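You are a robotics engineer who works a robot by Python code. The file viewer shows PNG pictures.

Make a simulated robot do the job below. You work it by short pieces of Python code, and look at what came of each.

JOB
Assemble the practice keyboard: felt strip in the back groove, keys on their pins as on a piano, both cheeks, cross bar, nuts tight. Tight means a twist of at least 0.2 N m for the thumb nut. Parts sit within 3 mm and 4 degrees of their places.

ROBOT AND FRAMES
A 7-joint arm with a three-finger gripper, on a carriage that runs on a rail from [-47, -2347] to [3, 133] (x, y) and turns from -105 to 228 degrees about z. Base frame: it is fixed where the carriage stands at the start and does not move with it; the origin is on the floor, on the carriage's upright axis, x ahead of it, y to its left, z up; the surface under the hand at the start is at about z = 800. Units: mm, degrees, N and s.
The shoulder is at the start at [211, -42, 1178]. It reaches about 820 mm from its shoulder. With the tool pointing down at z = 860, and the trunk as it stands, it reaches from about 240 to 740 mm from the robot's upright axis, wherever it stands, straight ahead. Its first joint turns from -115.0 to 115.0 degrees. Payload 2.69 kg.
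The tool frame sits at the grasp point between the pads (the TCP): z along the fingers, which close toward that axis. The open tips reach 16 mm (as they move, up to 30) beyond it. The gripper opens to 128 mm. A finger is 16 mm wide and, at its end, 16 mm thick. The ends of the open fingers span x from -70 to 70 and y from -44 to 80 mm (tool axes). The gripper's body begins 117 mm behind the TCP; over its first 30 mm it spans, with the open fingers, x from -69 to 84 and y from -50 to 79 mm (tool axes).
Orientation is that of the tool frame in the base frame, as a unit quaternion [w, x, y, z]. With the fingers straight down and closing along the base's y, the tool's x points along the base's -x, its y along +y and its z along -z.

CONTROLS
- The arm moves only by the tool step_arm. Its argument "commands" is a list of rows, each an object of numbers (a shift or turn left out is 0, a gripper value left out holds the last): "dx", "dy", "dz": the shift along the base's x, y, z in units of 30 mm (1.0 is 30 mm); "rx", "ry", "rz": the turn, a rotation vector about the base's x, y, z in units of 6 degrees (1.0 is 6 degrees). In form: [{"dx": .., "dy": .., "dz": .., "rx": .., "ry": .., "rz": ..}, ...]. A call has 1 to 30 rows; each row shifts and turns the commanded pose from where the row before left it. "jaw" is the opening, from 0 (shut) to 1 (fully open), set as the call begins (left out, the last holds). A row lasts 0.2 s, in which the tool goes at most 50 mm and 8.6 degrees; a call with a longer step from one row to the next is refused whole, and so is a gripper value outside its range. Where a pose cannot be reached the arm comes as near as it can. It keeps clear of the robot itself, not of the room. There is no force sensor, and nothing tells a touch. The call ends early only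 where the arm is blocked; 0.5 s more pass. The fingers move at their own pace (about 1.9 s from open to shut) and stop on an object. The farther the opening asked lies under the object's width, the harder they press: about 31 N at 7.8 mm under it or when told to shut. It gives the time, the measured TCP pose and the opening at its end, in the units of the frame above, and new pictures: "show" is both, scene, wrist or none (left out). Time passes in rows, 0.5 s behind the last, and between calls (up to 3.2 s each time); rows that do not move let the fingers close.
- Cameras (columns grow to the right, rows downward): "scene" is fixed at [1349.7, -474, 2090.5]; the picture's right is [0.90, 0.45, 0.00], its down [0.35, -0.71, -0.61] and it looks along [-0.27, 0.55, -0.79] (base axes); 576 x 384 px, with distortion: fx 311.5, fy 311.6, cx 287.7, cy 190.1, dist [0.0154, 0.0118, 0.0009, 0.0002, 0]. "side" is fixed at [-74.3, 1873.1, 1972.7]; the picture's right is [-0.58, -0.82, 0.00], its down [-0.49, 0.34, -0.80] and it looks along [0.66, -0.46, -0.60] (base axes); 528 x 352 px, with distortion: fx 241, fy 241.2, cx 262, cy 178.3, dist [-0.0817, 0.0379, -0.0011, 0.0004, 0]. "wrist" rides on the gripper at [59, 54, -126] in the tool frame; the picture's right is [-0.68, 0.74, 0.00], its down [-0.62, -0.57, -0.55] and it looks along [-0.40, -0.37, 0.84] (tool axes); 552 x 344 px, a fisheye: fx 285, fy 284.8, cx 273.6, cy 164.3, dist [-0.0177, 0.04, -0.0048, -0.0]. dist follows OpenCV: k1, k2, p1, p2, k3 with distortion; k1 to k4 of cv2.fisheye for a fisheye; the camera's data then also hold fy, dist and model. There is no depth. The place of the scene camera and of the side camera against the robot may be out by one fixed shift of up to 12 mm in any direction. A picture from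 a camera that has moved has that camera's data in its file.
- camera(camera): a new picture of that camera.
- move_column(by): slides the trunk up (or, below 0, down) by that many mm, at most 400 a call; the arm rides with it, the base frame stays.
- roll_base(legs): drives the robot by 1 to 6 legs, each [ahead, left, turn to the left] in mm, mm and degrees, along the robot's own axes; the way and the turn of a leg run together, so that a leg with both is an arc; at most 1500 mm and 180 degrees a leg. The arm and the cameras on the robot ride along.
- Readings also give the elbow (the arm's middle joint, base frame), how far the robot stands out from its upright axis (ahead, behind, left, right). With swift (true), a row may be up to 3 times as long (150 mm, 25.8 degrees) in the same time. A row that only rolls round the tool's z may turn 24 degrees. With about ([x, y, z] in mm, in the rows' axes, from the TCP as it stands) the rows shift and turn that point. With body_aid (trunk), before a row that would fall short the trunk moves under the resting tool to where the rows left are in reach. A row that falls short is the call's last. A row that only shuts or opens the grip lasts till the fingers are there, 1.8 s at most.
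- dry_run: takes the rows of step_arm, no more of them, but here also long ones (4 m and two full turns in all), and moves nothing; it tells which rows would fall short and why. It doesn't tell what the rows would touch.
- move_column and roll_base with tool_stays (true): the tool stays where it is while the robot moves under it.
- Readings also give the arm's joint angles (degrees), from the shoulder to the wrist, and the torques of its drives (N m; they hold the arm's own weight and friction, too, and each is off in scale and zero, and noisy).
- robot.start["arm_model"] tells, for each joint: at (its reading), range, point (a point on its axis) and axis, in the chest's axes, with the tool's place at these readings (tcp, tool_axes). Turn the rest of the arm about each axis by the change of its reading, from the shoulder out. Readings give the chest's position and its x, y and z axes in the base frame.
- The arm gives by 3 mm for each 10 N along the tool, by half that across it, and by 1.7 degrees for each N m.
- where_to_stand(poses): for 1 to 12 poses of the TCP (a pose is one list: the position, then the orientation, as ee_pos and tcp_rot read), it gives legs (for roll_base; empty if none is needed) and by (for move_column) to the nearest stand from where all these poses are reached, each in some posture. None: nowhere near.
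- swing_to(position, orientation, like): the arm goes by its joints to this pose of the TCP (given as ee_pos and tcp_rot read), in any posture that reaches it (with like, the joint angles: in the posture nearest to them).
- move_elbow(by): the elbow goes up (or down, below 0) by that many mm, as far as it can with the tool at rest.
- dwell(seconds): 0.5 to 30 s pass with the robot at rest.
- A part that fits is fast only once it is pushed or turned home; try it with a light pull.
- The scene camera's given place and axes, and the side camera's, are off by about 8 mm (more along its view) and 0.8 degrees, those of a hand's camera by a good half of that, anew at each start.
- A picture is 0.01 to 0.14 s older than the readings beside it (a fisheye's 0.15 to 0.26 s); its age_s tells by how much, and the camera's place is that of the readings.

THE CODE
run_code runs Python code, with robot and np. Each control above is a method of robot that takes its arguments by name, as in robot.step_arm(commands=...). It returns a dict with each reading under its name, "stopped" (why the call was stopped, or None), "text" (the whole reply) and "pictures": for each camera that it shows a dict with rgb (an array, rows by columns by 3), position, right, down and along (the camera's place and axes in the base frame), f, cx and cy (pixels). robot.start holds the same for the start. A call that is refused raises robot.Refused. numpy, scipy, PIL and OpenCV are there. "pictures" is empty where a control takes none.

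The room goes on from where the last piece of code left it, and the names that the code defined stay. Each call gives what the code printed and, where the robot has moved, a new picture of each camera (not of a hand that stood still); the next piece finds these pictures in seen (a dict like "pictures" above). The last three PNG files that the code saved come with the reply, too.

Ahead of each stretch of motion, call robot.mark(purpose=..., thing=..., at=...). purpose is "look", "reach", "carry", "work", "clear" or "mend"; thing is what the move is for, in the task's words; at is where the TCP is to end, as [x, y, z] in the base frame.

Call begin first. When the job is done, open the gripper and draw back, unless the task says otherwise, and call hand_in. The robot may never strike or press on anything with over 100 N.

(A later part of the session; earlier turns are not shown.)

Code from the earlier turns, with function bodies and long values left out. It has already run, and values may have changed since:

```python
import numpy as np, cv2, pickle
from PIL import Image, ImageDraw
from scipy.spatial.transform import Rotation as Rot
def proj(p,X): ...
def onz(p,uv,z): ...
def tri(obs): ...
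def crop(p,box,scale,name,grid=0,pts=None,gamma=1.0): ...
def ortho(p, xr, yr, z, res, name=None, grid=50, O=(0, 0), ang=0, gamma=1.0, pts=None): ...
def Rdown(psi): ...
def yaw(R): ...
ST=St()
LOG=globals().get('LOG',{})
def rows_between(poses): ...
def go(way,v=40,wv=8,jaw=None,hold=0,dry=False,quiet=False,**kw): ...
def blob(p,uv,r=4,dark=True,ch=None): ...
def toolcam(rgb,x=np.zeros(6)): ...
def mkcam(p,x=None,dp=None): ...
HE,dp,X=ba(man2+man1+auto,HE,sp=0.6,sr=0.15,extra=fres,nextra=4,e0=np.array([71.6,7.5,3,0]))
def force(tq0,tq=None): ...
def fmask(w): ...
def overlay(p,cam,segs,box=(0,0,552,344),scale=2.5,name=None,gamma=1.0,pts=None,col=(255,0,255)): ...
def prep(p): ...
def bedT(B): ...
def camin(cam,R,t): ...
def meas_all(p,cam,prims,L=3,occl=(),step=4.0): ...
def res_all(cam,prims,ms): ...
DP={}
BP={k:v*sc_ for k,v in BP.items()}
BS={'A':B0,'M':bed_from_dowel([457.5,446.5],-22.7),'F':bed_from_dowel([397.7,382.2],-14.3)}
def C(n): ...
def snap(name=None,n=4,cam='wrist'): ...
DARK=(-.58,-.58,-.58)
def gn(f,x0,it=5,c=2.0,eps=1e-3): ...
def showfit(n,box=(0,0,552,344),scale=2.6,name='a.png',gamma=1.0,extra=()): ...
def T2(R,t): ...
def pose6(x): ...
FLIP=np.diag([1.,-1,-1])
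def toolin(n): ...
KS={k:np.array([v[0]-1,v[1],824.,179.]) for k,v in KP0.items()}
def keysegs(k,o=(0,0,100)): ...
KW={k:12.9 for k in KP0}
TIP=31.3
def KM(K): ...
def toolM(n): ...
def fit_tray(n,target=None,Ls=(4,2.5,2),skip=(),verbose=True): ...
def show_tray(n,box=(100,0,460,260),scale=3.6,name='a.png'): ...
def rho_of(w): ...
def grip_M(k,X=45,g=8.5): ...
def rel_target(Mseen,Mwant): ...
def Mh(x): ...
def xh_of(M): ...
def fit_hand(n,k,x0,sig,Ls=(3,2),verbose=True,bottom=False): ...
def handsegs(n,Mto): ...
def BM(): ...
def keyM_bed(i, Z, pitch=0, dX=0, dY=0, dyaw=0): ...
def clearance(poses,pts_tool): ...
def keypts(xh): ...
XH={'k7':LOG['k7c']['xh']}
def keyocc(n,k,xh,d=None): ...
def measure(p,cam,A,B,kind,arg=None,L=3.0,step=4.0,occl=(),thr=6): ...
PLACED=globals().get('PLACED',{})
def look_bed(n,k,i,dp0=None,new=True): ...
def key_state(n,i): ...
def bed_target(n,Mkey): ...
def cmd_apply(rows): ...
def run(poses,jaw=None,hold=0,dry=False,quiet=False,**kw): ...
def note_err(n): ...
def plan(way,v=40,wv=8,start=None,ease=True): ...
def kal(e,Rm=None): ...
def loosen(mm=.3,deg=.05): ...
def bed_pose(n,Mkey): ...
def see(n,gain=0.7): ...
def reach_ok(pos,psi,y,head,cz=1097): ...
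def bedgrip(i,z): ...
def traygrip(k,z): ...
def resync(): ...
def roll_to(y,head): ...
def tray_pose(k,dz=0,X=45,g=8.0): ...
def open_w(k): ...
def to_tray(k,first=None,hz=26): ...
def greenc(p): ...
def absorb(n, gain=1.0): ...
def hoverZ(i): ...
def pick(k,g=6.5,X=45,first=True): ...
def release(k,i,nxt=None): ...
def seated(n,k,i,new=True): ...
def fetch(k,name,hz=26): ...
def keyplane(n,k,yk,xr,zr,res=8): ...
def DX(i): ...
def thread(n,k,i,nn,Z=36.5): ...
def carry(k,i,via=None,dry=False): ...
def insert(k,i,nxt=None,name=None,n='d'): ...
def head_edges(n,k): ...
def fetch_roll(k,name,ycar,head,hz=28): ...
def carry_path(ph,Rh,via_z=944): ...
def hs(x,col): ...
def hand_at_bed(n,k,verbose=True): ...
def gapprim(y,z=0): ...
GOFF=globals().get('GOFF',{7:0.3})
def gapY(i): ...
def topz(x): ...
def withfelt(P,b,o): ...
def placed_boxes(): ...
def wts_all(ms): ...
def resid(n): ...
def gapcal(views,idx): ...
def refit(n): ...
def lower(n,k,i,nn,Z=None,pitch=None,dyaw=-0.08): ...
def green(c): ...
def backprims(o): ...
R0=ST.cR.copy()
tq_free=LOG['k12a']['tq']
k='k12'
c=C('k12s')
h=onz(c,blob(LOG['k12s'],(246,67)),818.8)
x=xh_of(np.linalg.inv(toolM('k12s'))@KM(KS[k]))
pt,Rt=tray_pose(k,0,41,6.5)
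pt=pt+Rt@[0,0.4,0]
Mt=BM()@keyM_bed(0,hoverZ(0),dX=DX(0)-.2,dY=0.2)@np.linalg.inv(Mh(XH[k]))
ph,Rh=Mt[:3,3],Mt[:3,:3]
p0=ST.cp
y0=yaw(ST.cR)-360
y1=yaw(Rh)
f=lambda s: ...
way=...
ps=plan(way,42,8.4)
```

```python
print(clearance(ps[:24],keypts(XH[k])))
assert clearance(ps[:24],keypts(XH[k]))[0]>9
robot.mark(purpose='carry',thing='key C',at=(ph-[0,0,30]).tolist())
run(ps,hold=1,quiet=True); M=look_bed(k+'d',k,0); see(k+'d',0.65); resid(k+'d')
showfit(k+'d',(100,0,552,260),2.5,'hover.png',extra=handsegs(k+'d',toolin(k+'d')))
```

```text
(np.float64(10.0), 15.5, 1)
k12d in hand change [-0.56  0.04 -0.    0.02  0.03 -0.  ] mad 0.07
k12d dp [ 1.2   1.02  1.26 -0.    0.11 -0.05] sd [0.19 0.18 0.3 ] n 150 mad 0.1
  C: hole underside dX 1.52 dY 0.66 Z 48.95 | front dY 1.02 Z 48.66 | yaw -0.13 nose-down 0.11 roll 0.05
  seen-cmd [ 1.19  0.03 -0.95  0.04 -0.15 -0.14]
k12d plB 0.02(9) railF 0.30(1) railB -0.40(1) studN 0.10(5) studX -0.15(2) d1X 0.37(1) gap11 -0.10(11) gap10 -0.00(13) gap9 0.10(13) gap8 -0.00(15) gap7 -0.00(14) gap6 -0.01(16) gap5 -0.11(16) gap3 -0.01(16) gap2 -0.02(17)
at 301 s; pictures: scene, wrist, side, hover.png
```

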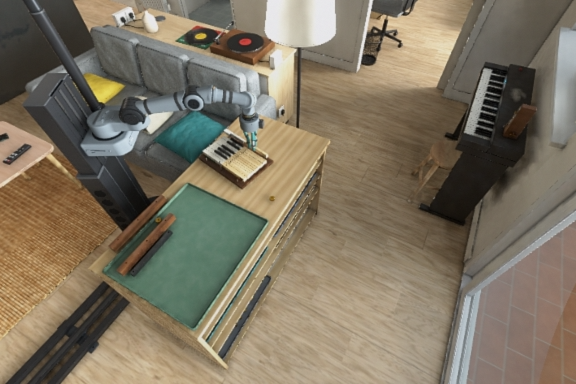

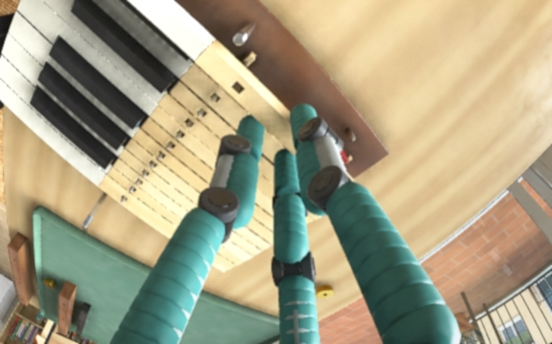

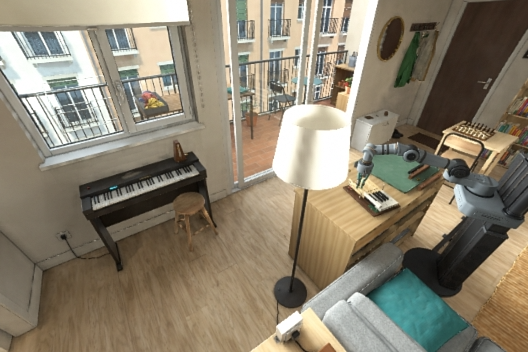

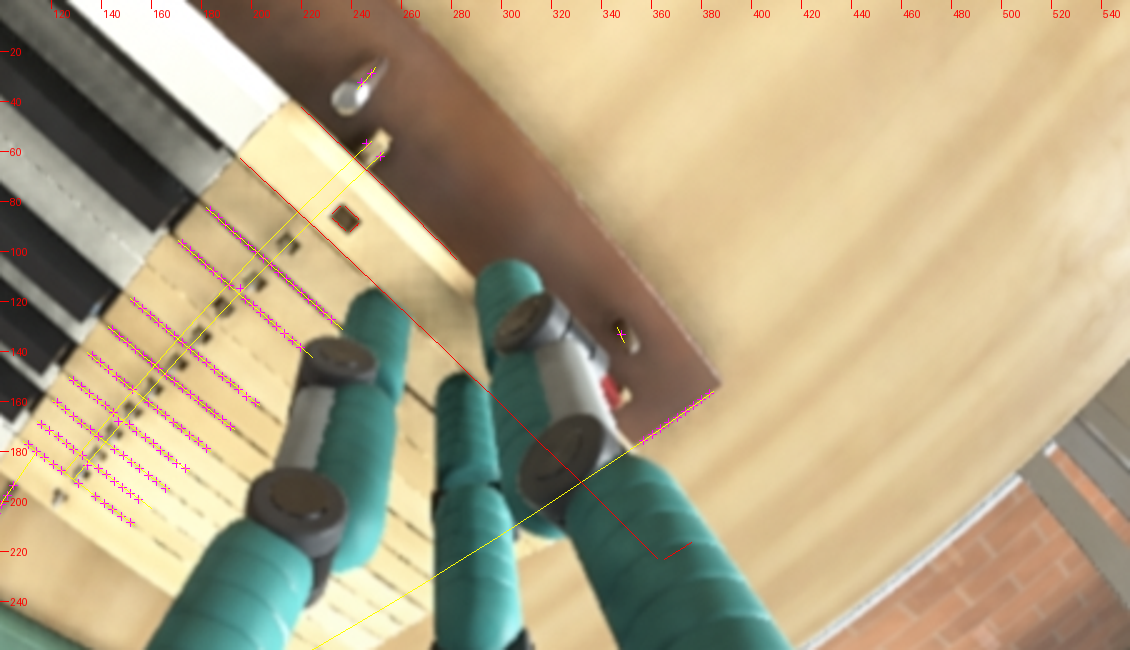

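```python
src='''
_withfelt1=globals().get('_withfelt1',withfelt)
def withfelt(P,b,o):
    P=_withfelt1(P,b,o)
    if o[1]>b['py']: P['plXb']=((b['px0']+4,b['py']+.15,-14.5),(b['px1']-4,b['py']+.15,-14.5),'edge',((0,-1,0),DARK))
    return P
'''
open('lib37.py','w').write(src); exec(src)
M=look_bed(k+'d',k,0,new=False); resid(k+'d')
showfit(k+'d',(200,0,400,180),5,'hover.png',extra=handsegs(k+'d',toolin(k+'d')))
```

```text
k12d in hand change [-0.56  0.04 -0.    0.02  0.03 -0.  ] mad 0.07
k12d dp [ 0.93  1.14  1.14 -0.07 -0.02  0.15] sd [0.19 0.15 0.16] n 196 mad 0.1
  C: hole underside dX 1.32 dY 0.54 Z 48.73 | front dY 0.36 Z 48.06 | yaw 0.07 nose-down 0.25 roll 0.01
k12d plB 0.11(9) railF 0.51(1) railB -0.19(1) studN 0.59(5) studX -0.56(2) d1X 0.50(1) gap11 -0.05(12) gap10 -0.00(13) gap9 0.10(13) gap8 -0.00(14) gap7 -0.00(14) gap6 -0.00(16) gap5 -0.10(16) gap3 -0.05(16) gap2 -0.10(17) plXb 0.55(46)
at 301 s; pictures: hover.png
```

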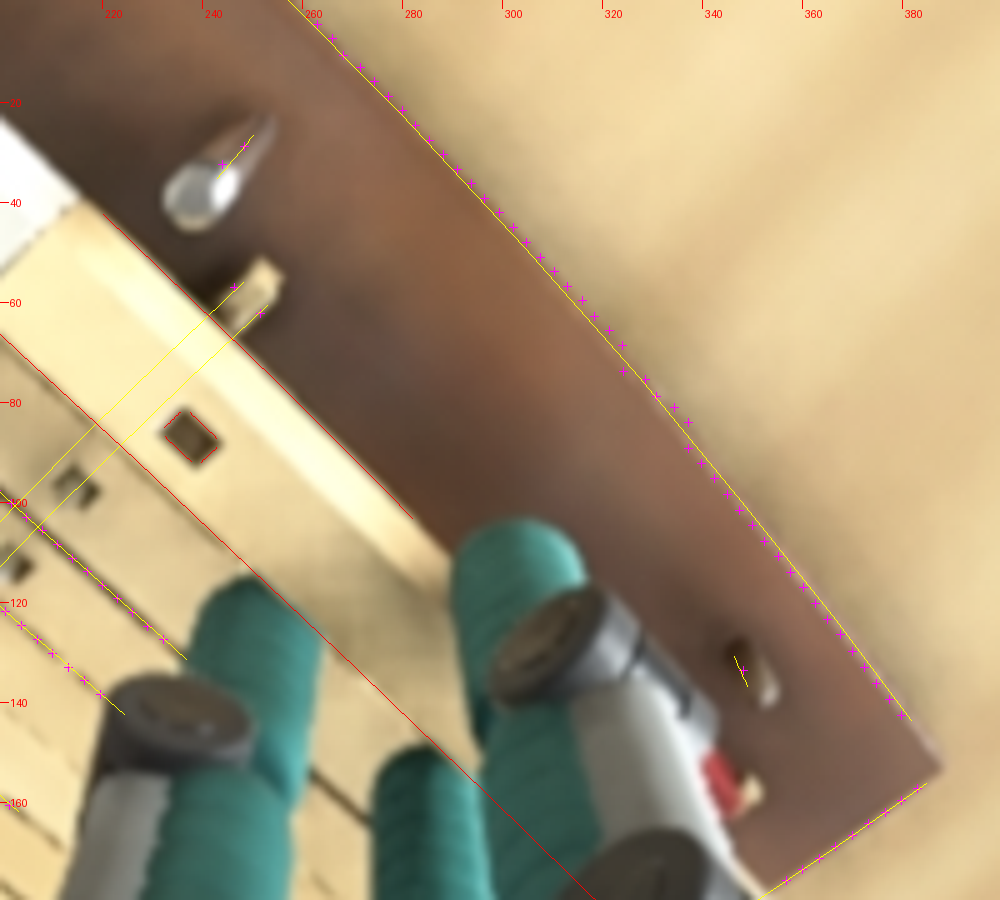

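```python
withfelt=_withfelt1
M=look_bed(k+'d',k,0,new=False)
insert('k12',0)
```

```text
k12d in hand change [-0.56  0.04 -0.    0.02  0.03 -0.  ] mad 0.07
k12d dp [ 1.2   1.02  1.26 -0.    0.11 -0.05] sd [0.19 0.18 0.3 ] n 150 mad 0.1
  C: hole underside dX 1.52 dY 0.66 Z 48.95 | front dY 1.02 Z 48.66 | yaw -0.13 nose-down 0.11 roll 0.05
force [ 0.11  0.14 -0.19]
k12e in hand change [-0.55 -0.   -0.01  0.02  0.07 -0.01] mad 0.06
k12e dp [-0.11  0.82  1.33 -0.05  0.11  0.04] sd [0.14 0.16 0.28] n 166 mad 0.2
  C: hole underside dX -1.04 dY -0.17 Z 35.85 | front dY 0.17 Z 35.54 | yaw -0.13 nose-down 0.11 roll 0.11
  seen-cmd [-0.87 -0.09 -0.57  0.07 -0.17 -0.08]
aim Z 20.9 force [ 0.42 -2.01 -1.07]
k12f in hand change [-0.56  0.   -0.02  0.02 -0.01  0.  ] mad 0.04
k12f dp [ 1.09  0.62  0.64 -0.02  0.03 -0.05] sd [0.12 0.17 0.27] n 164 mad 0.19
  C: hole underside dX 0.20 dY -0.55 Z 20.67 | front dY -0.95 Z 13.40 | yaw 0.15 nose-down 2.69 roll 0.06
  seen-cmd [-0.01 -0.46 -0.19  0.04 -0.13  0.24]
opening 31.4
  seated C [ 0.39 -0.2   0.01 -0.11 -0.33 -0.01] {'wb': 4, 'h0': 1, 'h1': 1, 'h2': 1, 'h3': 1, 'Lb': 33}
at 306 s; pictures: scene, wrist, side, a.png, seat.png
```

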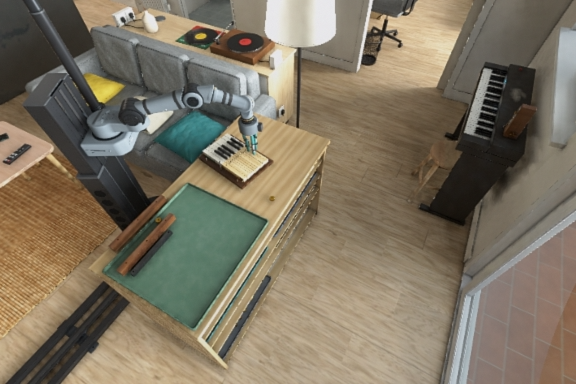

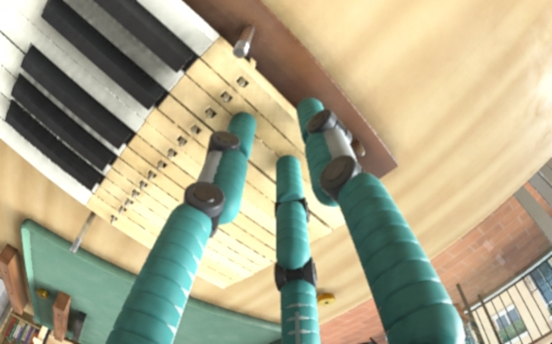

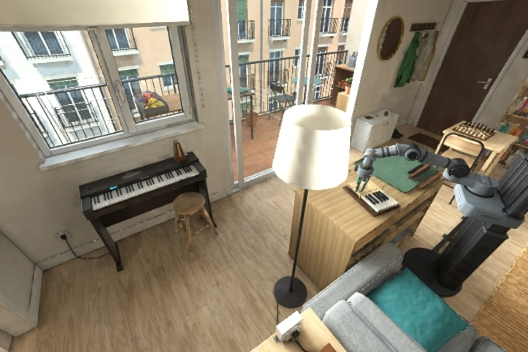

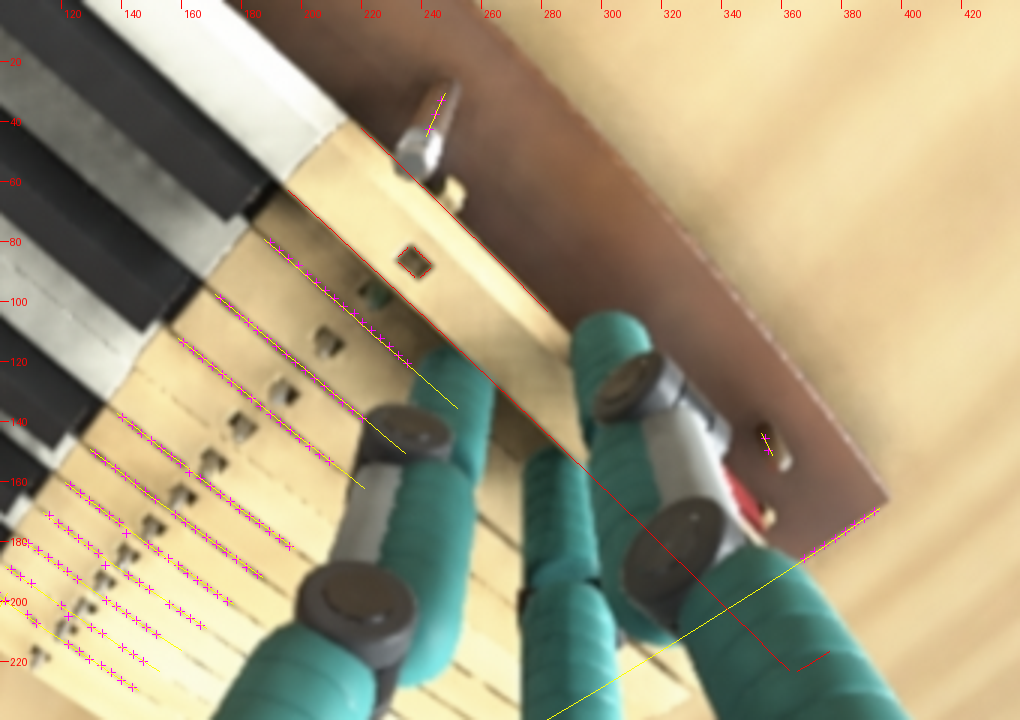

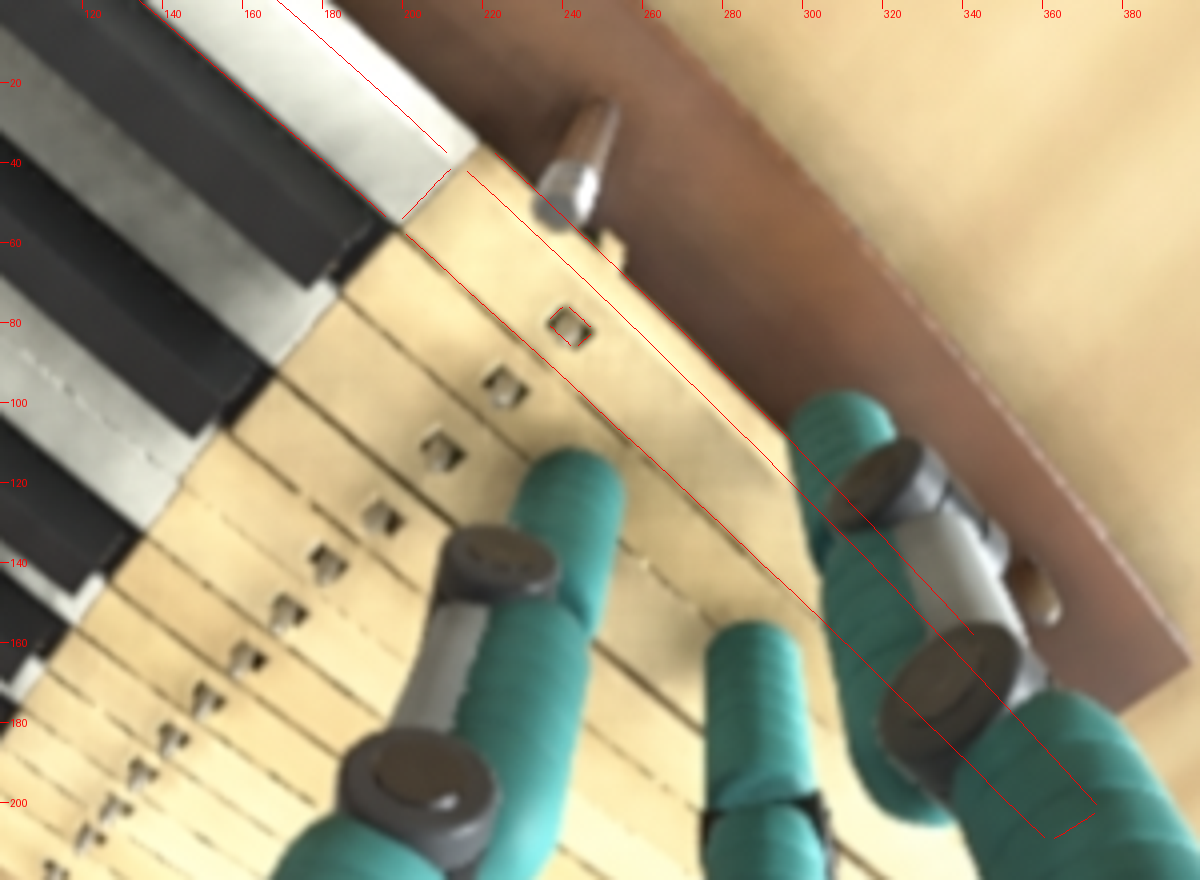

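```python
pickle.dump(dict(BS=BS,BP=BP,DP=DP,GOFF=GOFF,PLACED=PLACED,KS=KS,KW=KW),open('state2.pkl','wb'))
vs=('s0','s1','k3a','k5a','k6a','e_way')
W=Image.new('RGB',(6*230,520*2//2))
ims=[ortho(C(n),(320,550),(-370,150),840,1.0,None,grid=50) for n in vs]
W=Image.new('RGB',(6*230,520))
for j,im in enumerate(ims): W.paste(im,(230*j,0))
W.save('a.png')
crop(LOG['s0'],(0,0,552,344),2.3,'b.png',grid=40); crop(LOG['s1'],(0,0,552,344),2.3,'c.png',grid=40)
```

```text
at 306 s; pictures: a.png, b.png, c.png
```

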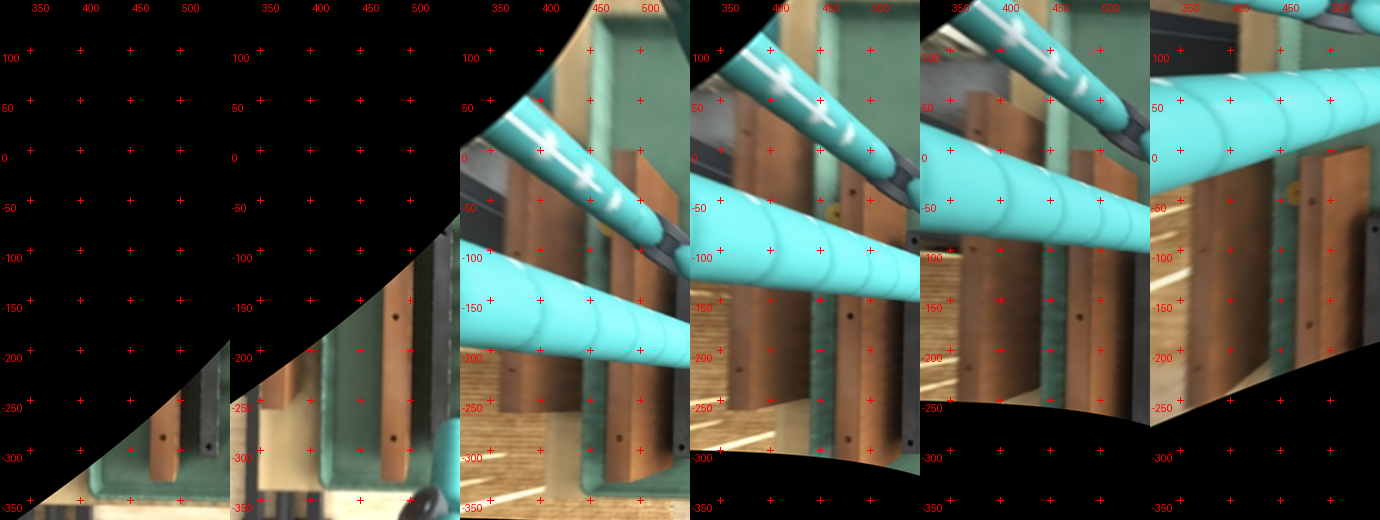

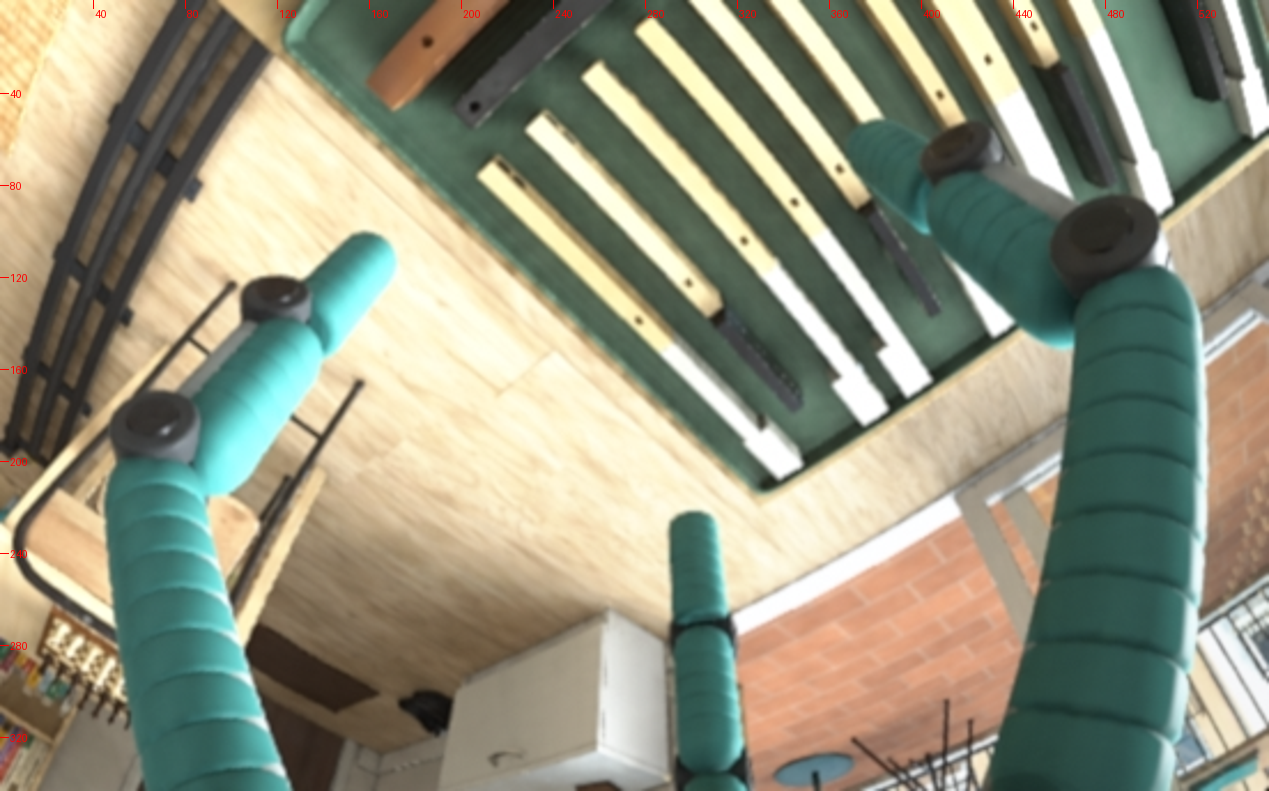

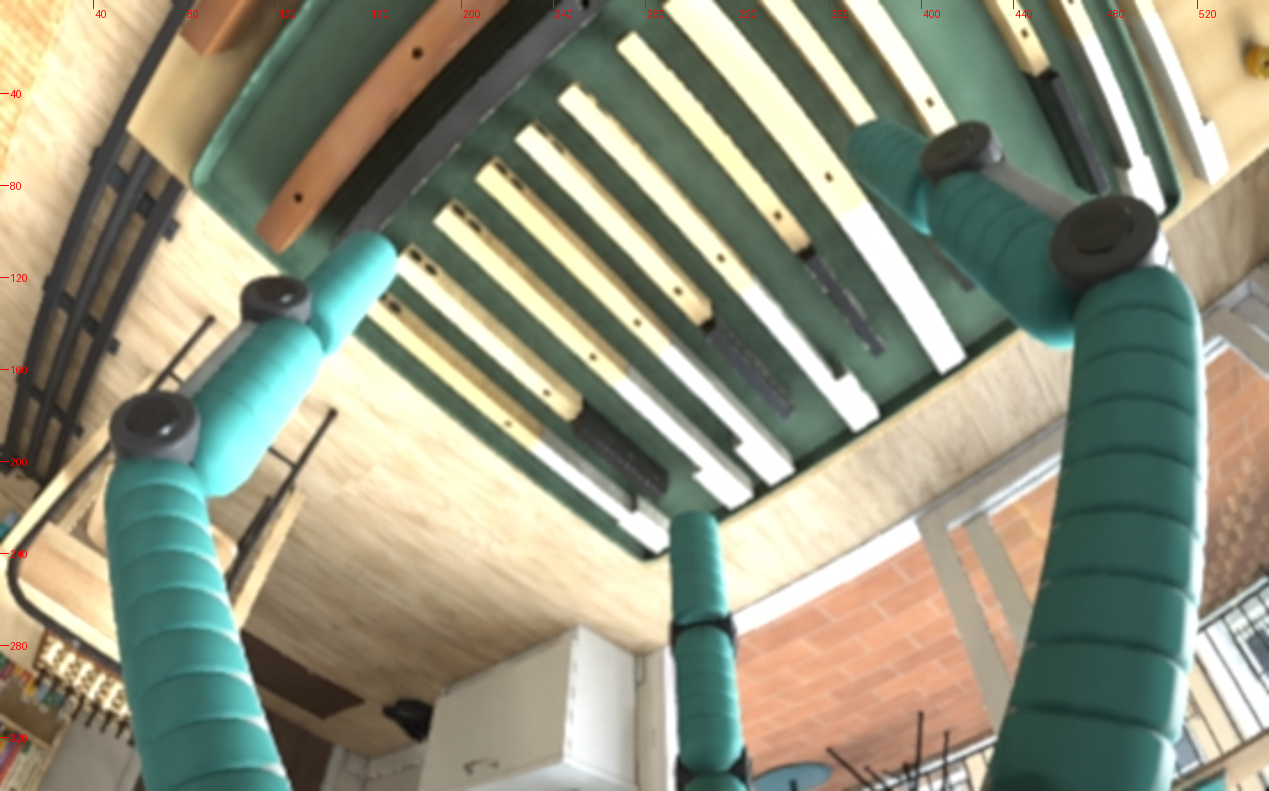

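```python
WV=[n for n in LOG if LOG[n]['model']=='fisheye']
def vis(n,X,margin=4):
    p=prep(LOG[n]); uv=proj(C(n),X)
    if not(margin<uv[0]<551-margin and margin<uv[1]<343-margin): return None
    if p['mask'][int(round(uv[1])),int(round(uv[0]))]: return None
    return uv
def trihole(X,views,r=3,it=3,maxd=460,tol=3.5,minel=0.42):
    X=np.array(X,float)
    for j in range(it):
        obs=[];ns=[]
        for n in views:
            c=C(n); d=np.linalg.norm(c['position']-X)
            if d>maxd or (c['position'][2]-X[2])/d<minel: continue
            uv=vis(n,X)
            if uv is None: continue
            try: b=blob(LOG[n],uv,r)
            except Exception: continue
            if np.isfinite(b).all() and np.linalg.norm(b-uv)<tol: obs.append((c,b)); ns.append(n)
        if len(obs)<2: return X,ns,None
        X,e=tri(obs); tol=max(1.5,tol*.7)
    return X,ns,np.round(np.linalg.norm(e,axis=1),1)
for nm,X in (('c1A',(483,-288,846)),('c1B',(485,-168,846)),('c1C',(488,-48,846)),('barA',(528,-296,836)),('barB',(533,-80,836)),('c2A',(365,-222,838)),('c2B',(368,-100,838)),('c2C',(372,20,838))):
    best=None
    for dz in (-12,-8,-4,0,4,8):
        r=trihole(np.array(X)+[0,0,dz],WV,minel=0.38)
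        if r[2] is not None and (best is None or (r[2]<1.2).sum()>(best[2]<1.2).sum()): best=r
    print(nm,best and (best[0].round(1),len(best[1]),np.median(best[2]),best[1]))
```

```text
<string>:16: RuntimeWarning: invalid value encountered in scalar divide
c1A (array([ 484.3, -286.7,  844.6]), 12, np.float64(0.44999999999999996), ['s0', 's1', 'k2a', 'k2b', 'k2c', 'k4a', 'k4b', 'k4c', 'k5a', 'k3a', 'k3b', 'k3c'])
c1B (array([ 486.2, -166.1,  844.1]), 11, np.float64(0.4), ['s1', 'k7a', 'k7b', 'k7c', 'k6a', 'k6b', 'k6c', 'k5a', 'k5b', 'k5c', 'k8a'])
c1C (array([489. , -46.3, 844.7]), 14, np.float64(0.55), ['f0', 'f1', 'k2a', 'k2b', 'k1a', 'k5a', 'k5b', 'k8a', 'k8b', 'k8c', 'k9a', 'k9b', 'k9c', 'k10a'])
barA (array([ 528.6, -300.2,  829. ]), 11, np.float64(0.3), ['s0', 'k2a', 'k2b', 'k2c', 'k1c', 'k4a', 'k4b', 'k4c', 'k5a', 'k3a', 'k3b'])
barB (array([533. , -84.5, 829. ]), 16, np.float64(0.25), ['f0', 'f1', 't0', 'k7a', 'k7b', 'k7c', 'k2a', 'k2b', 'k2c', 'k1a', 'k1b', 'k1c', 'k0b', 'k8a', 'k8b', 'k8c'])
c2A (array([ 364.1, -219.7,  837.5]), 4, np.float64(0.65), ['k4a', 'k6a', 'k5a', 'k3a'])
c2B (array([367.2, -99.2, 837.3]), 5, np.float64(0.5), ['k7a', 'k2a', 'k6a', 'k8a', 'k9a'])
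c2C (array([370.6,  20.6, 836.4]), 7, np.float64(0.6), ['f0', 'f1', 't0', 'k11a', 'k5a', 'k9a', 'k10a'])
at 306 s; pictures: none, as the robot has not moved
```

```python
PT={'c1':np.array([486.5,-166.3,844.5,88.9]),'c2':np.array([367.3,-99.4,836.6,88.45]),'bar':np.array([530.8,-192.35,829.0,88.83])}
DIM={'c1':[165,165,13,13,37.5],'c2':[165,165,13,13,38],'bar':[120,120,10,10,22]}
def boxsegs(d,col=(255,0,255)):
    x0,x1,y0,y1,h=-d[0],d[1],-d[2],d[3],-d[4]; S=[]
    for z in (0,h):
        S+=[((x0,y0,z),(x1,y0,z),col),((x0,y1,z),(x1,y1,z),col),((x0,y0,z),(x0,y1,z),col),((x1,y0,z),(x1,y1,z),col)]
    return S+[((x,y,0),(x,y,h),col) for x in (x0,x1) for y in (y0,y1)]
def w_segs(nm,col=(255,0,255)):
    R,t=bedT(PT[nm]); return [(R@np.array(a)+t,R@np.array(b)+t,c) for a,b,c in boxsegs(DIM[nm],col)]
allsegs=lambda:w_segs('c1')+w_segs('c2',(0,255,255))+w_segs('bar',(255,255,0))
overlay(LOG['k5a'],C('k5a'),allsegs(),(290,70,552,344),4,'a.png')
overlay(LOG['f1'],C('f1'),allsegs(),(0,0,552,344),2.4,'b.png')
overlay(LOG['k10e'],C('k10e'),allsegs(),(0,200,150,344),7,'c.png')
```

```text
at 306 s; pictures: a.png, b.png, c.png
```

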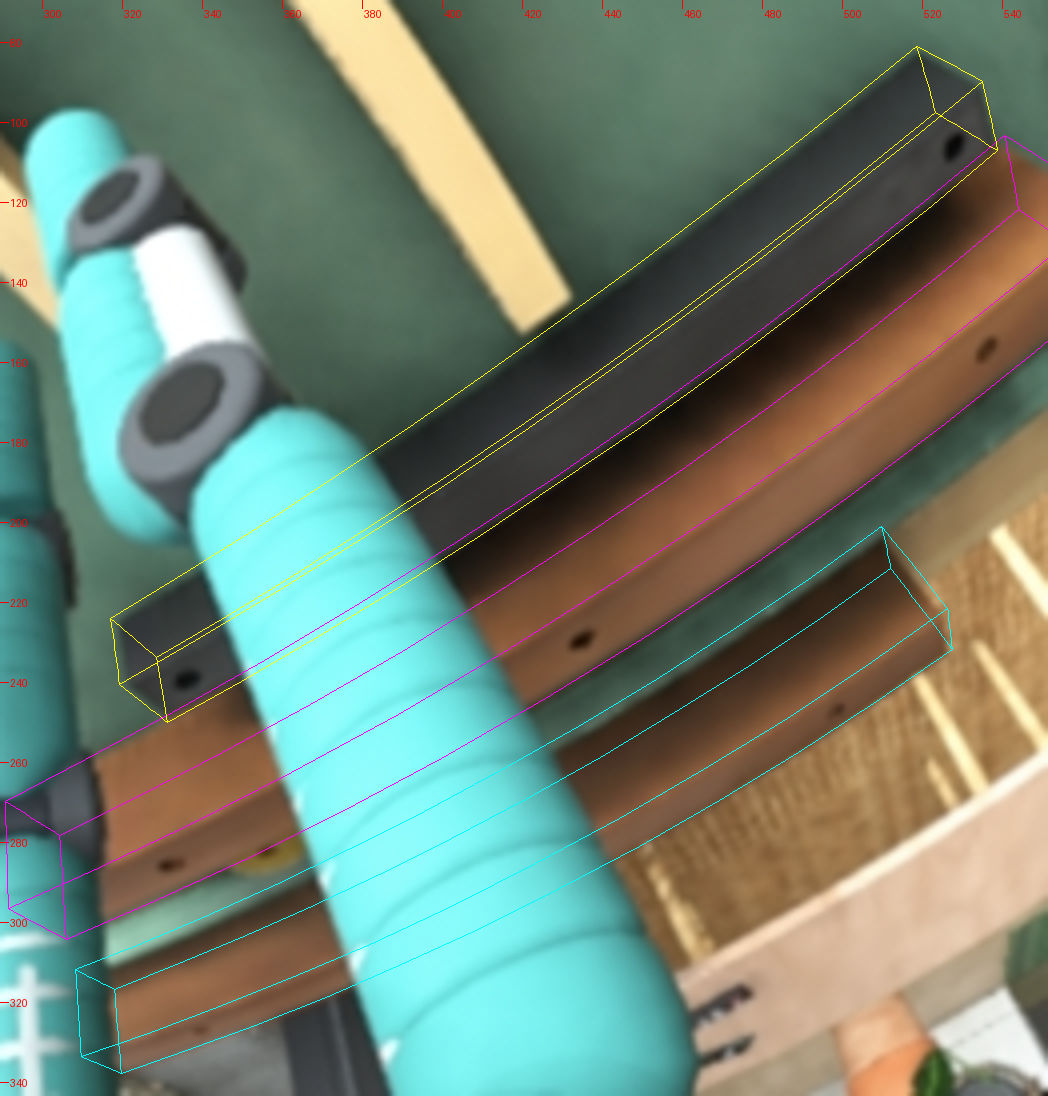

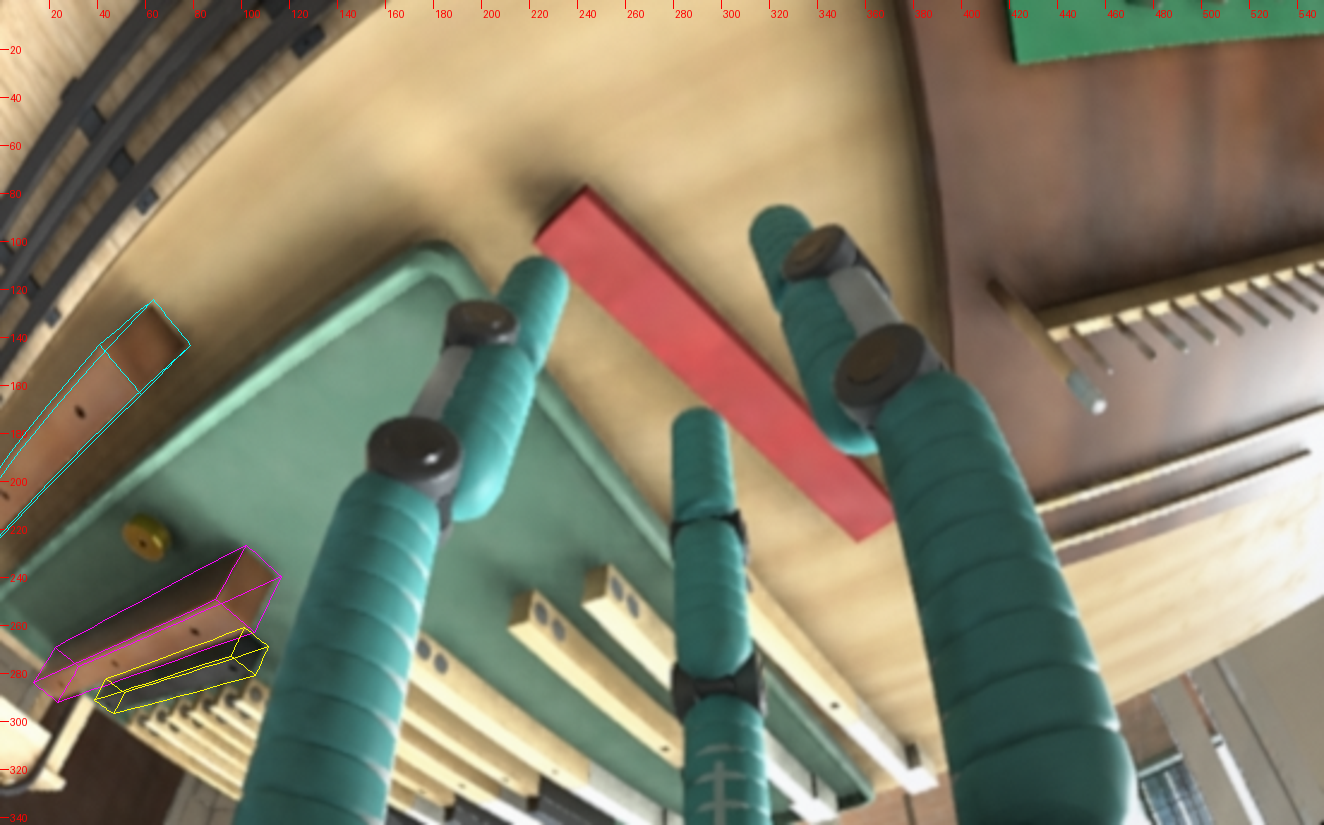

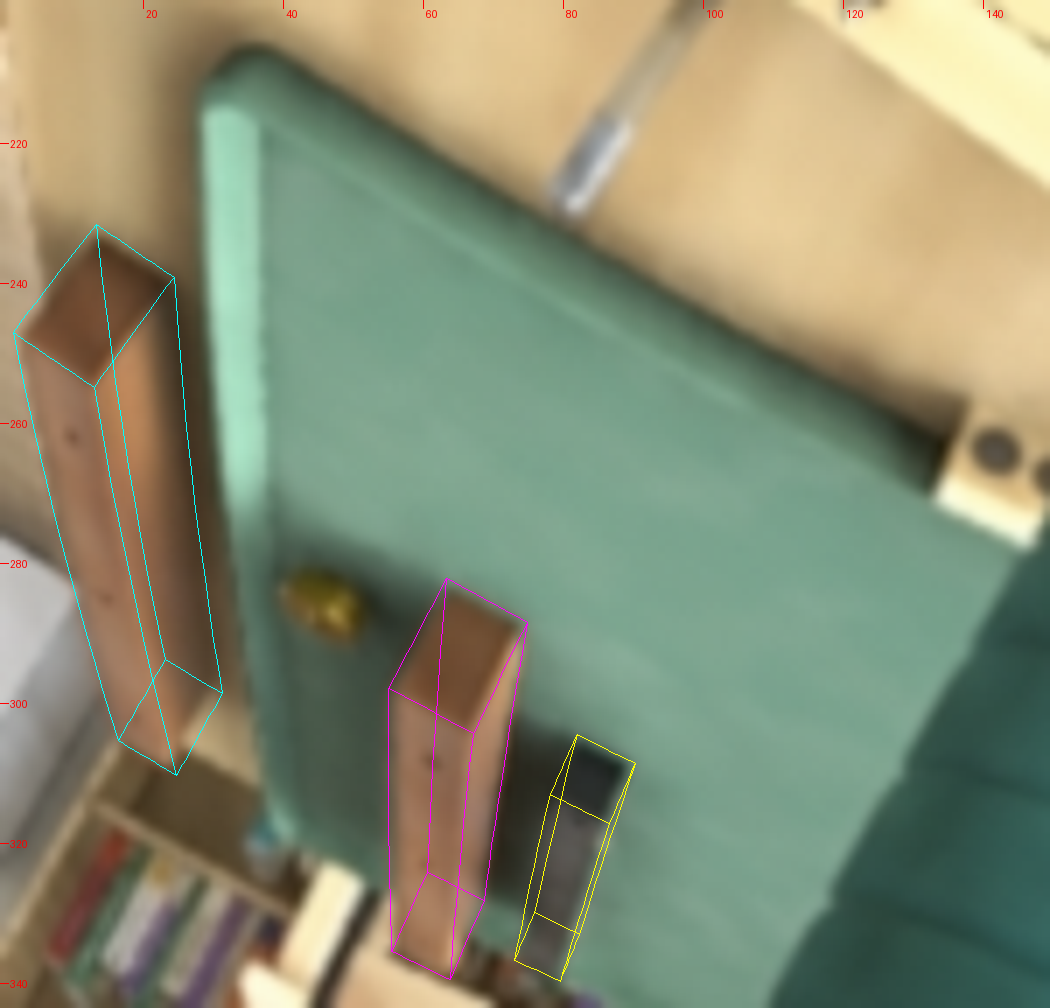

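```python
src='''
def boxprims(d,o,col=None,inner=False,split=True):
    # silhouette edges of a box (top at z=0) as seen from o
    x0,x1,y0,y1,h=-d[0],d[1],-d[2],d[3],-d[4]; P={}; m=3
    def add(k,A,B,ins): P[k]=(A,B,'edge',None if col is None else (ins,col))
    for k,y,s in (('R',y0,-1),('L',y1,1)):
        seen=s*(o[1]-y)>0
        for j,(a,b) in enumerate(((x0+m,-60),(-60,60),(60,x1-m))):
            if not seen or inner: add(k+'t%d'%j,(a,y,0),(b,y,0),(0,-s,0))
            if seen: add(k+'b%d'%j,(a,y,h),(b,y,h),(0,0,1))
    for k,x,s in (('F',x0,-1),('B',x1,1)):
        seen=s*(o[0]-x)>0
        if not seen: add(k+'t',(x,y0+m,0),(x,y1-m,0),(-s,0,0))
        else: add(k+'b',(x,y0+m,h),(x,y1-m,h),(0,0,1))
    return P
def partbox(nm):
    R,t=bedT(PT[nm]); d=DIM[nm]; return (R,t,(-d[0],-d[2],-d[4]),(d[1],d[3],0))
def occ_in(nm,others):
    R,t=bedT(PT[nm]); return [(R.T@b[0],R.T@(b[1]-t),b[2],b[3]) for b in (partbox(j) for j in others if j!=nm)]
'''
open('lib38.py','w').write(src); exec(src)
DIM={'c1':[163,163,12,12,37.5],'c2':[163,163,12,12,38],'bar':[120,120,9,9,22]}
VV=['s0','s1','f0','f1','t0']+[n for n in WV if n[0]=='k' and n[-1] in 'ab' and n not in('k12a','k12b')]
HX={'c1':(-120,0,120),'c2':(-120,0,120),'bar':(-107.56,107.56)}
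for nm in ('c1','c2','bar'):
    x=np.r_[PT[nm],DIM[nm][:4],np.zeros(len(HX[nm]))]; zf=PT[nm][2]-DIM[nm][4]
    for L in (3,2,2):
        OB=[]
        for n in VV:
            cam=camin(C(n),*bedT(x[:4])); d=list(x[4:8])+[x[2]-zf]
            if np.linalg.norm(cam['position'])>520: continue
            pr=boxprims(d,cam['position'])
            if nm=='c2': pr={a:v for a,v in pr.items() if 'b' not in a[1:]}
            ms=meas_all(prep(LOG[n]),cam,pr,L,occ_in(nm,PT)); hs=[]
            for j,hx in enumerate(HX[nm]):
                X=np.array([hx+x[8+j],0,0.]); R,t=bedT(x[:4]); uv=vis(n,R@X+t)
                if uv is None: continue
                b=blob(LOG[n],uv,3)
                if np.isfinite(b).all() and np.linalg.norm(b-uv)<2: hs.append((j,b))
            OB.append((n,ms,wts_all(ms),hs,cam['position']))
        def f(x):
            out=[]; d=list(x[4:8])+[x[2]-zf]
            for n,ms,w,hs,o in OB:
                cam=camin(C(n),*bedT(x[:4])); out.append(res_all(cam,boxprims(d,o),ms)*w/0.8)
                for j,b in hs: out.append((proj(cam,[HX[nm][j]+x[8+j],0,0])-b)/0.5)
            return np.concatenate(out),np.r_[x[8:]/2,x[8:].sum()/.01]
        x,Cv=gn(f,x,3)
    print(nm,x.round(2),np.sqrt(np.diag(Cv)).round(2)); PT[nm]=x[:4].copy(); DIM[nm]=list(x[4:8])+[x[2]-zf]
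```

```text
c1 [ 486.57 -166.28  844.37   89.    163.72  162.2    11.12   12.46   -0.44    0.17    0.27] [0.17 0.11 0.09 0.03 0.31 0.26 0.19 0.17 0.15 0.15 0.16]
c2 [367.19 -99.25 837.44  88.15 163.24 161.05  10.91  12.18  -0.08   0.2   -0.12] [0.33 0.14 0.13 0.07 0.45 1.77 0.35 0.3  0.2  0.19 0.2 ]
bar [ 531.08 -192.36  829.31   88.92  119.32  118.16    7.91    9.59   -0.16    0.16] [0.19 0.12 0.13 0.03 0.33 0.28 0.2  0.17 0.13 0.13]
at 306 s; pictures: none, as the robot has not moved
```

```python
src='''
DIM={'c1':[163,163,11.85,11.85,37.4],'c2':[163,163,11.85,11.85,37.4],'bar':[119,119,8.8,8.8,22]}
HX={'c1':(-119.8,0,119.8),'c2':(-119.8,0,119.8),'bar':(-107.56,107.56)}; HR={'c1':3.6,'c2':3.6,'bar':3.6}
LYING=globals().get('LYING',{'c1','c2','bar'})
def circ(P,key,c,r,col,n=8,inward=True):
    for j in range(n):
        a=2*np.pi*j/n; u=np.array([np.cos(a),np.sin(a),0]); t=np.array([-u[1],u[0],0]); m=np.array(c)+u*r*0.985; h=r*0.36
        P[key+'_%d'%j]=(m-t*h,m+t*h,'edge',(-u if inward else u,col))
def partprims(nm,o,inner=False):
    P=boxprims(DIM[nm],o,None,inner)
    for j,hx in enumerate(HX[nm]):
        if np.linalg.norm(o-[hx,0,0])<235: circ(P,'h%d'%j,(hx,0,0),HR[nm],DARK)
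    return P
def wts_part(ms):
    if not ms: return np.zeros(0)
    return np.concatenate([np.minimum(m[:,5]/25,1)*min(1,np.sqrt(8/len(m)))*(1.3 if k[0]=='h' else 0.6 if 'b' in k[1:] else 1) for k,m in ms.items()])
def fit_lying(n,target,Ls=(5,3,2),verbose=True):
    p=prep(LOG[n]); d=np.zeros(6); K=PT[target].copy()
    for L in Ls:
        MS={}; cw=mkcam(p,None,d)
        for k in LYING:
            cam=camin(cw,*bedT(K if k==target else PT[k]))
            if np.linalg.norm(cam['position'][1:])>300: continue
            pr=partprims(k,cam['position'])
            if k=='c2': pr={a:v for a,v in pr.items() if a[0]=='h' or 'b' not in a[1:] or k==target}
            ms=meas_all(p,cam,pr,L,occ_in(k,LYING))
            if ms: MS[k]=(ms,wts_part(ms)*(1 if k==target else 0.5),pr)
        def f(x):
            cw=mkcam(p,None,x[:6])
            return np.concatenate([res_all(camin(cw,*bedT(np.array([x[6],x[7],K[2],x[8]]) if k==target else PT[k])),pr,ms)*w/0.45 for k,(ms,w,pr) in MS.items()]),np.r_[x[:2]/1.0,x[2]/1.0,x[3:6]/0.15,(x[6:]-PT[target][[0,1,3]])/2.5]
        x,Cv=gn(f,np.r_[d,K[[0,1,3]]],4,c=max(1.5,L)); d=x[:6]; K[[0,1,3]]=x[6:]
    DP[n]=d; p['MS']=MS
    if verbose:
        cam=camin(C(n),*bedT(K)); ms,w,pr=MS[target]
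        print(n,'dp',d,'sdz %.2f'%np.sqrt(Cv[2,2]),'moved',K-PT[target],' '.join('%s %.1f(%d)'%(a,np.median(res_all(cam,pr,{a:m})),len(m)) for a,m in ms.items()))
    PT[target]=K
def show_lying(n,box=(0,0,552,344),scale=2.3,name='a.png',gamma=1.0):
    segs=[]; pts=[]
    for k,(ms,w,pr) in LOG[n]['MS'].items():
        R,t=bedT(PT[k]); segs+=[(R@np.array(v[0])+t,R@np.array(v[1])+t,(255,255,0)) for v in pr.values()]; pts+=[m[:,1:3] for a,m in ms.items() if a[0]!='h']
    return overlay(LOG[n],C(n),segs,box,scale,name,gamma,pts=np.vstack(pts))
def wid(nm): return DIM[nm][2]+DIM[nm][3]
def gripP(nm,X,g): return T2(FLIP,[X,rho_of(wid(nm))/4,TIP-g])     # part in the tool; part x = tool x
def part_pose(nm,X,g,dz=0):
    M=KM(PT[nm])@np.linalg.inv(gripP(nm,X,g)); return M[:3,3]+[0,0,dz],M[:3,:3]
def closed_w(nm): return 2*(rho_of(wid(nm))-8)
def Mp(x): R,t=pose6(x); return T2(R@FLIP,t)
def xp_of(M):
    e=Rot.from_matrix(M[:3,:3]@FLIP).as_euler('ZYX',degrees=True); return np.r_[M[:3,3],e[2],e[1],e[0]]
'''
open('lib39.py','w').write(src); exec(src)
PT['c1'][0]+= -0.6; PT['c2'][0]+=-0.6; PT['bar'][0]+=-0.8; PT['c2'][2]=836.3
pg,Rg=part_pose('c1',24,8); print(pg,yaw(Rg),closed_w('c1'))
m=fmask(closed_w('c1')); c=toolcam(None,HE)
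for X in (0,15,24,33):
    uv=proj(c,[X,6.6,23.3]); ring=proj(c,[[X+4*np.cos(a),6.6+4*np.sin(a),23.3] for a in np.arange(8)*np.pi/4]).round().astype(int); print(X,uv,m[ring[:,1],ring[:,0]].sum())
p0=ST.cp; y0=yaw(ST.cR); y1=yaw(Rg); f=lambda s:Rdown(y0+(y1-y0)*s); ph=pg+[0,0,28]
way=[(p0+[0,0,16],ST.cR,10),(np.array([604,440,932.]),f(.12)),(np.array([510,-60,930.]),f(.85)),(ph+[0,0,12],Rg),(ph,Rg,12)]
ps=plan(way,42,8.4); print(len(ps),robot.dry_run(commands=rows_between(ps)[:30])['text'])
```

```text
[ 478.99 -190.16  867.67] 89.00262725256006 36.53333333333333
0 [288.72 130.94] 0
15 [271.42 113.84] 0
24 [260.54 103.2 ] 0
33 [249.33  92.35] 0
23 every row is in reach
at 306 s; pictures: scene, wrist, side
```

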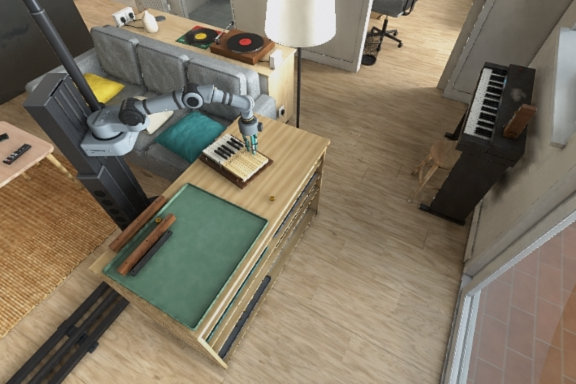

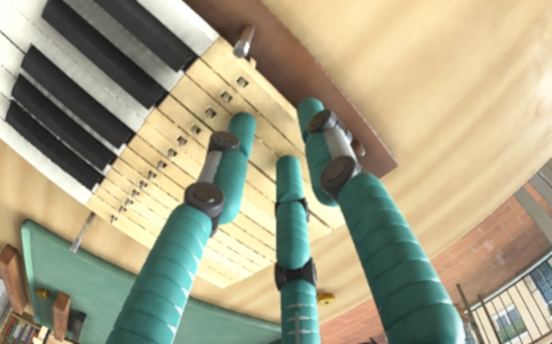

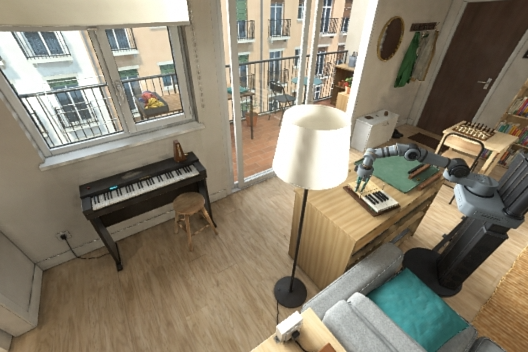

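```python
robot.mark(purpose='reach',thing='cheek',at=pg.tolist())
run(ps,jaw=47/128,hold=1); snap('c1a'); fit_lying('c1a','c1'); see('c1a',0.7); show_lying('c1a')
```

```text
t 310.6 p [477.6, -190.9, 893.6] yaw 89.11 z-axis [ 0.16 -0.  ] w 47.2 stop None
   q [63.4, 6.5, 45.1, 100.5, -10.2, 40.0, 39.4] tq [-1.48, 1.56, -15.4, -5.02, -0.17, -0.27, -0.08] base [-1.8, 124.3, 28.7] chest z 1167.6
   reading-cmd [-1.39 -0.74 -2.07] [-0.   -0.16  0.11]
c1a dp [-0.55 -1.41 -0.69  0.04  0.03  0.11] sdz 0.32 moved [ 0.3  -0.6   0.   -0.05] Rb1 -0.3(30) Rb2 -0.2(1) Lt0 0.1(5) Lt1 0.1(43) Lt2 0.1(11) h1_0 0.4(1) h1_1 1.0(1) h1_2 0.6(1) h1_3 0.5(1) h1_4 0.3(1) h1_5 0.2(1) h1_6 0.1(1) h1_7 0.2(1)
  seen-cmd [-1.52 -1.15 -2.88  0.11 -0.02  0.22]
at 311 s; pictures: scene, wrist, side, a.png
```

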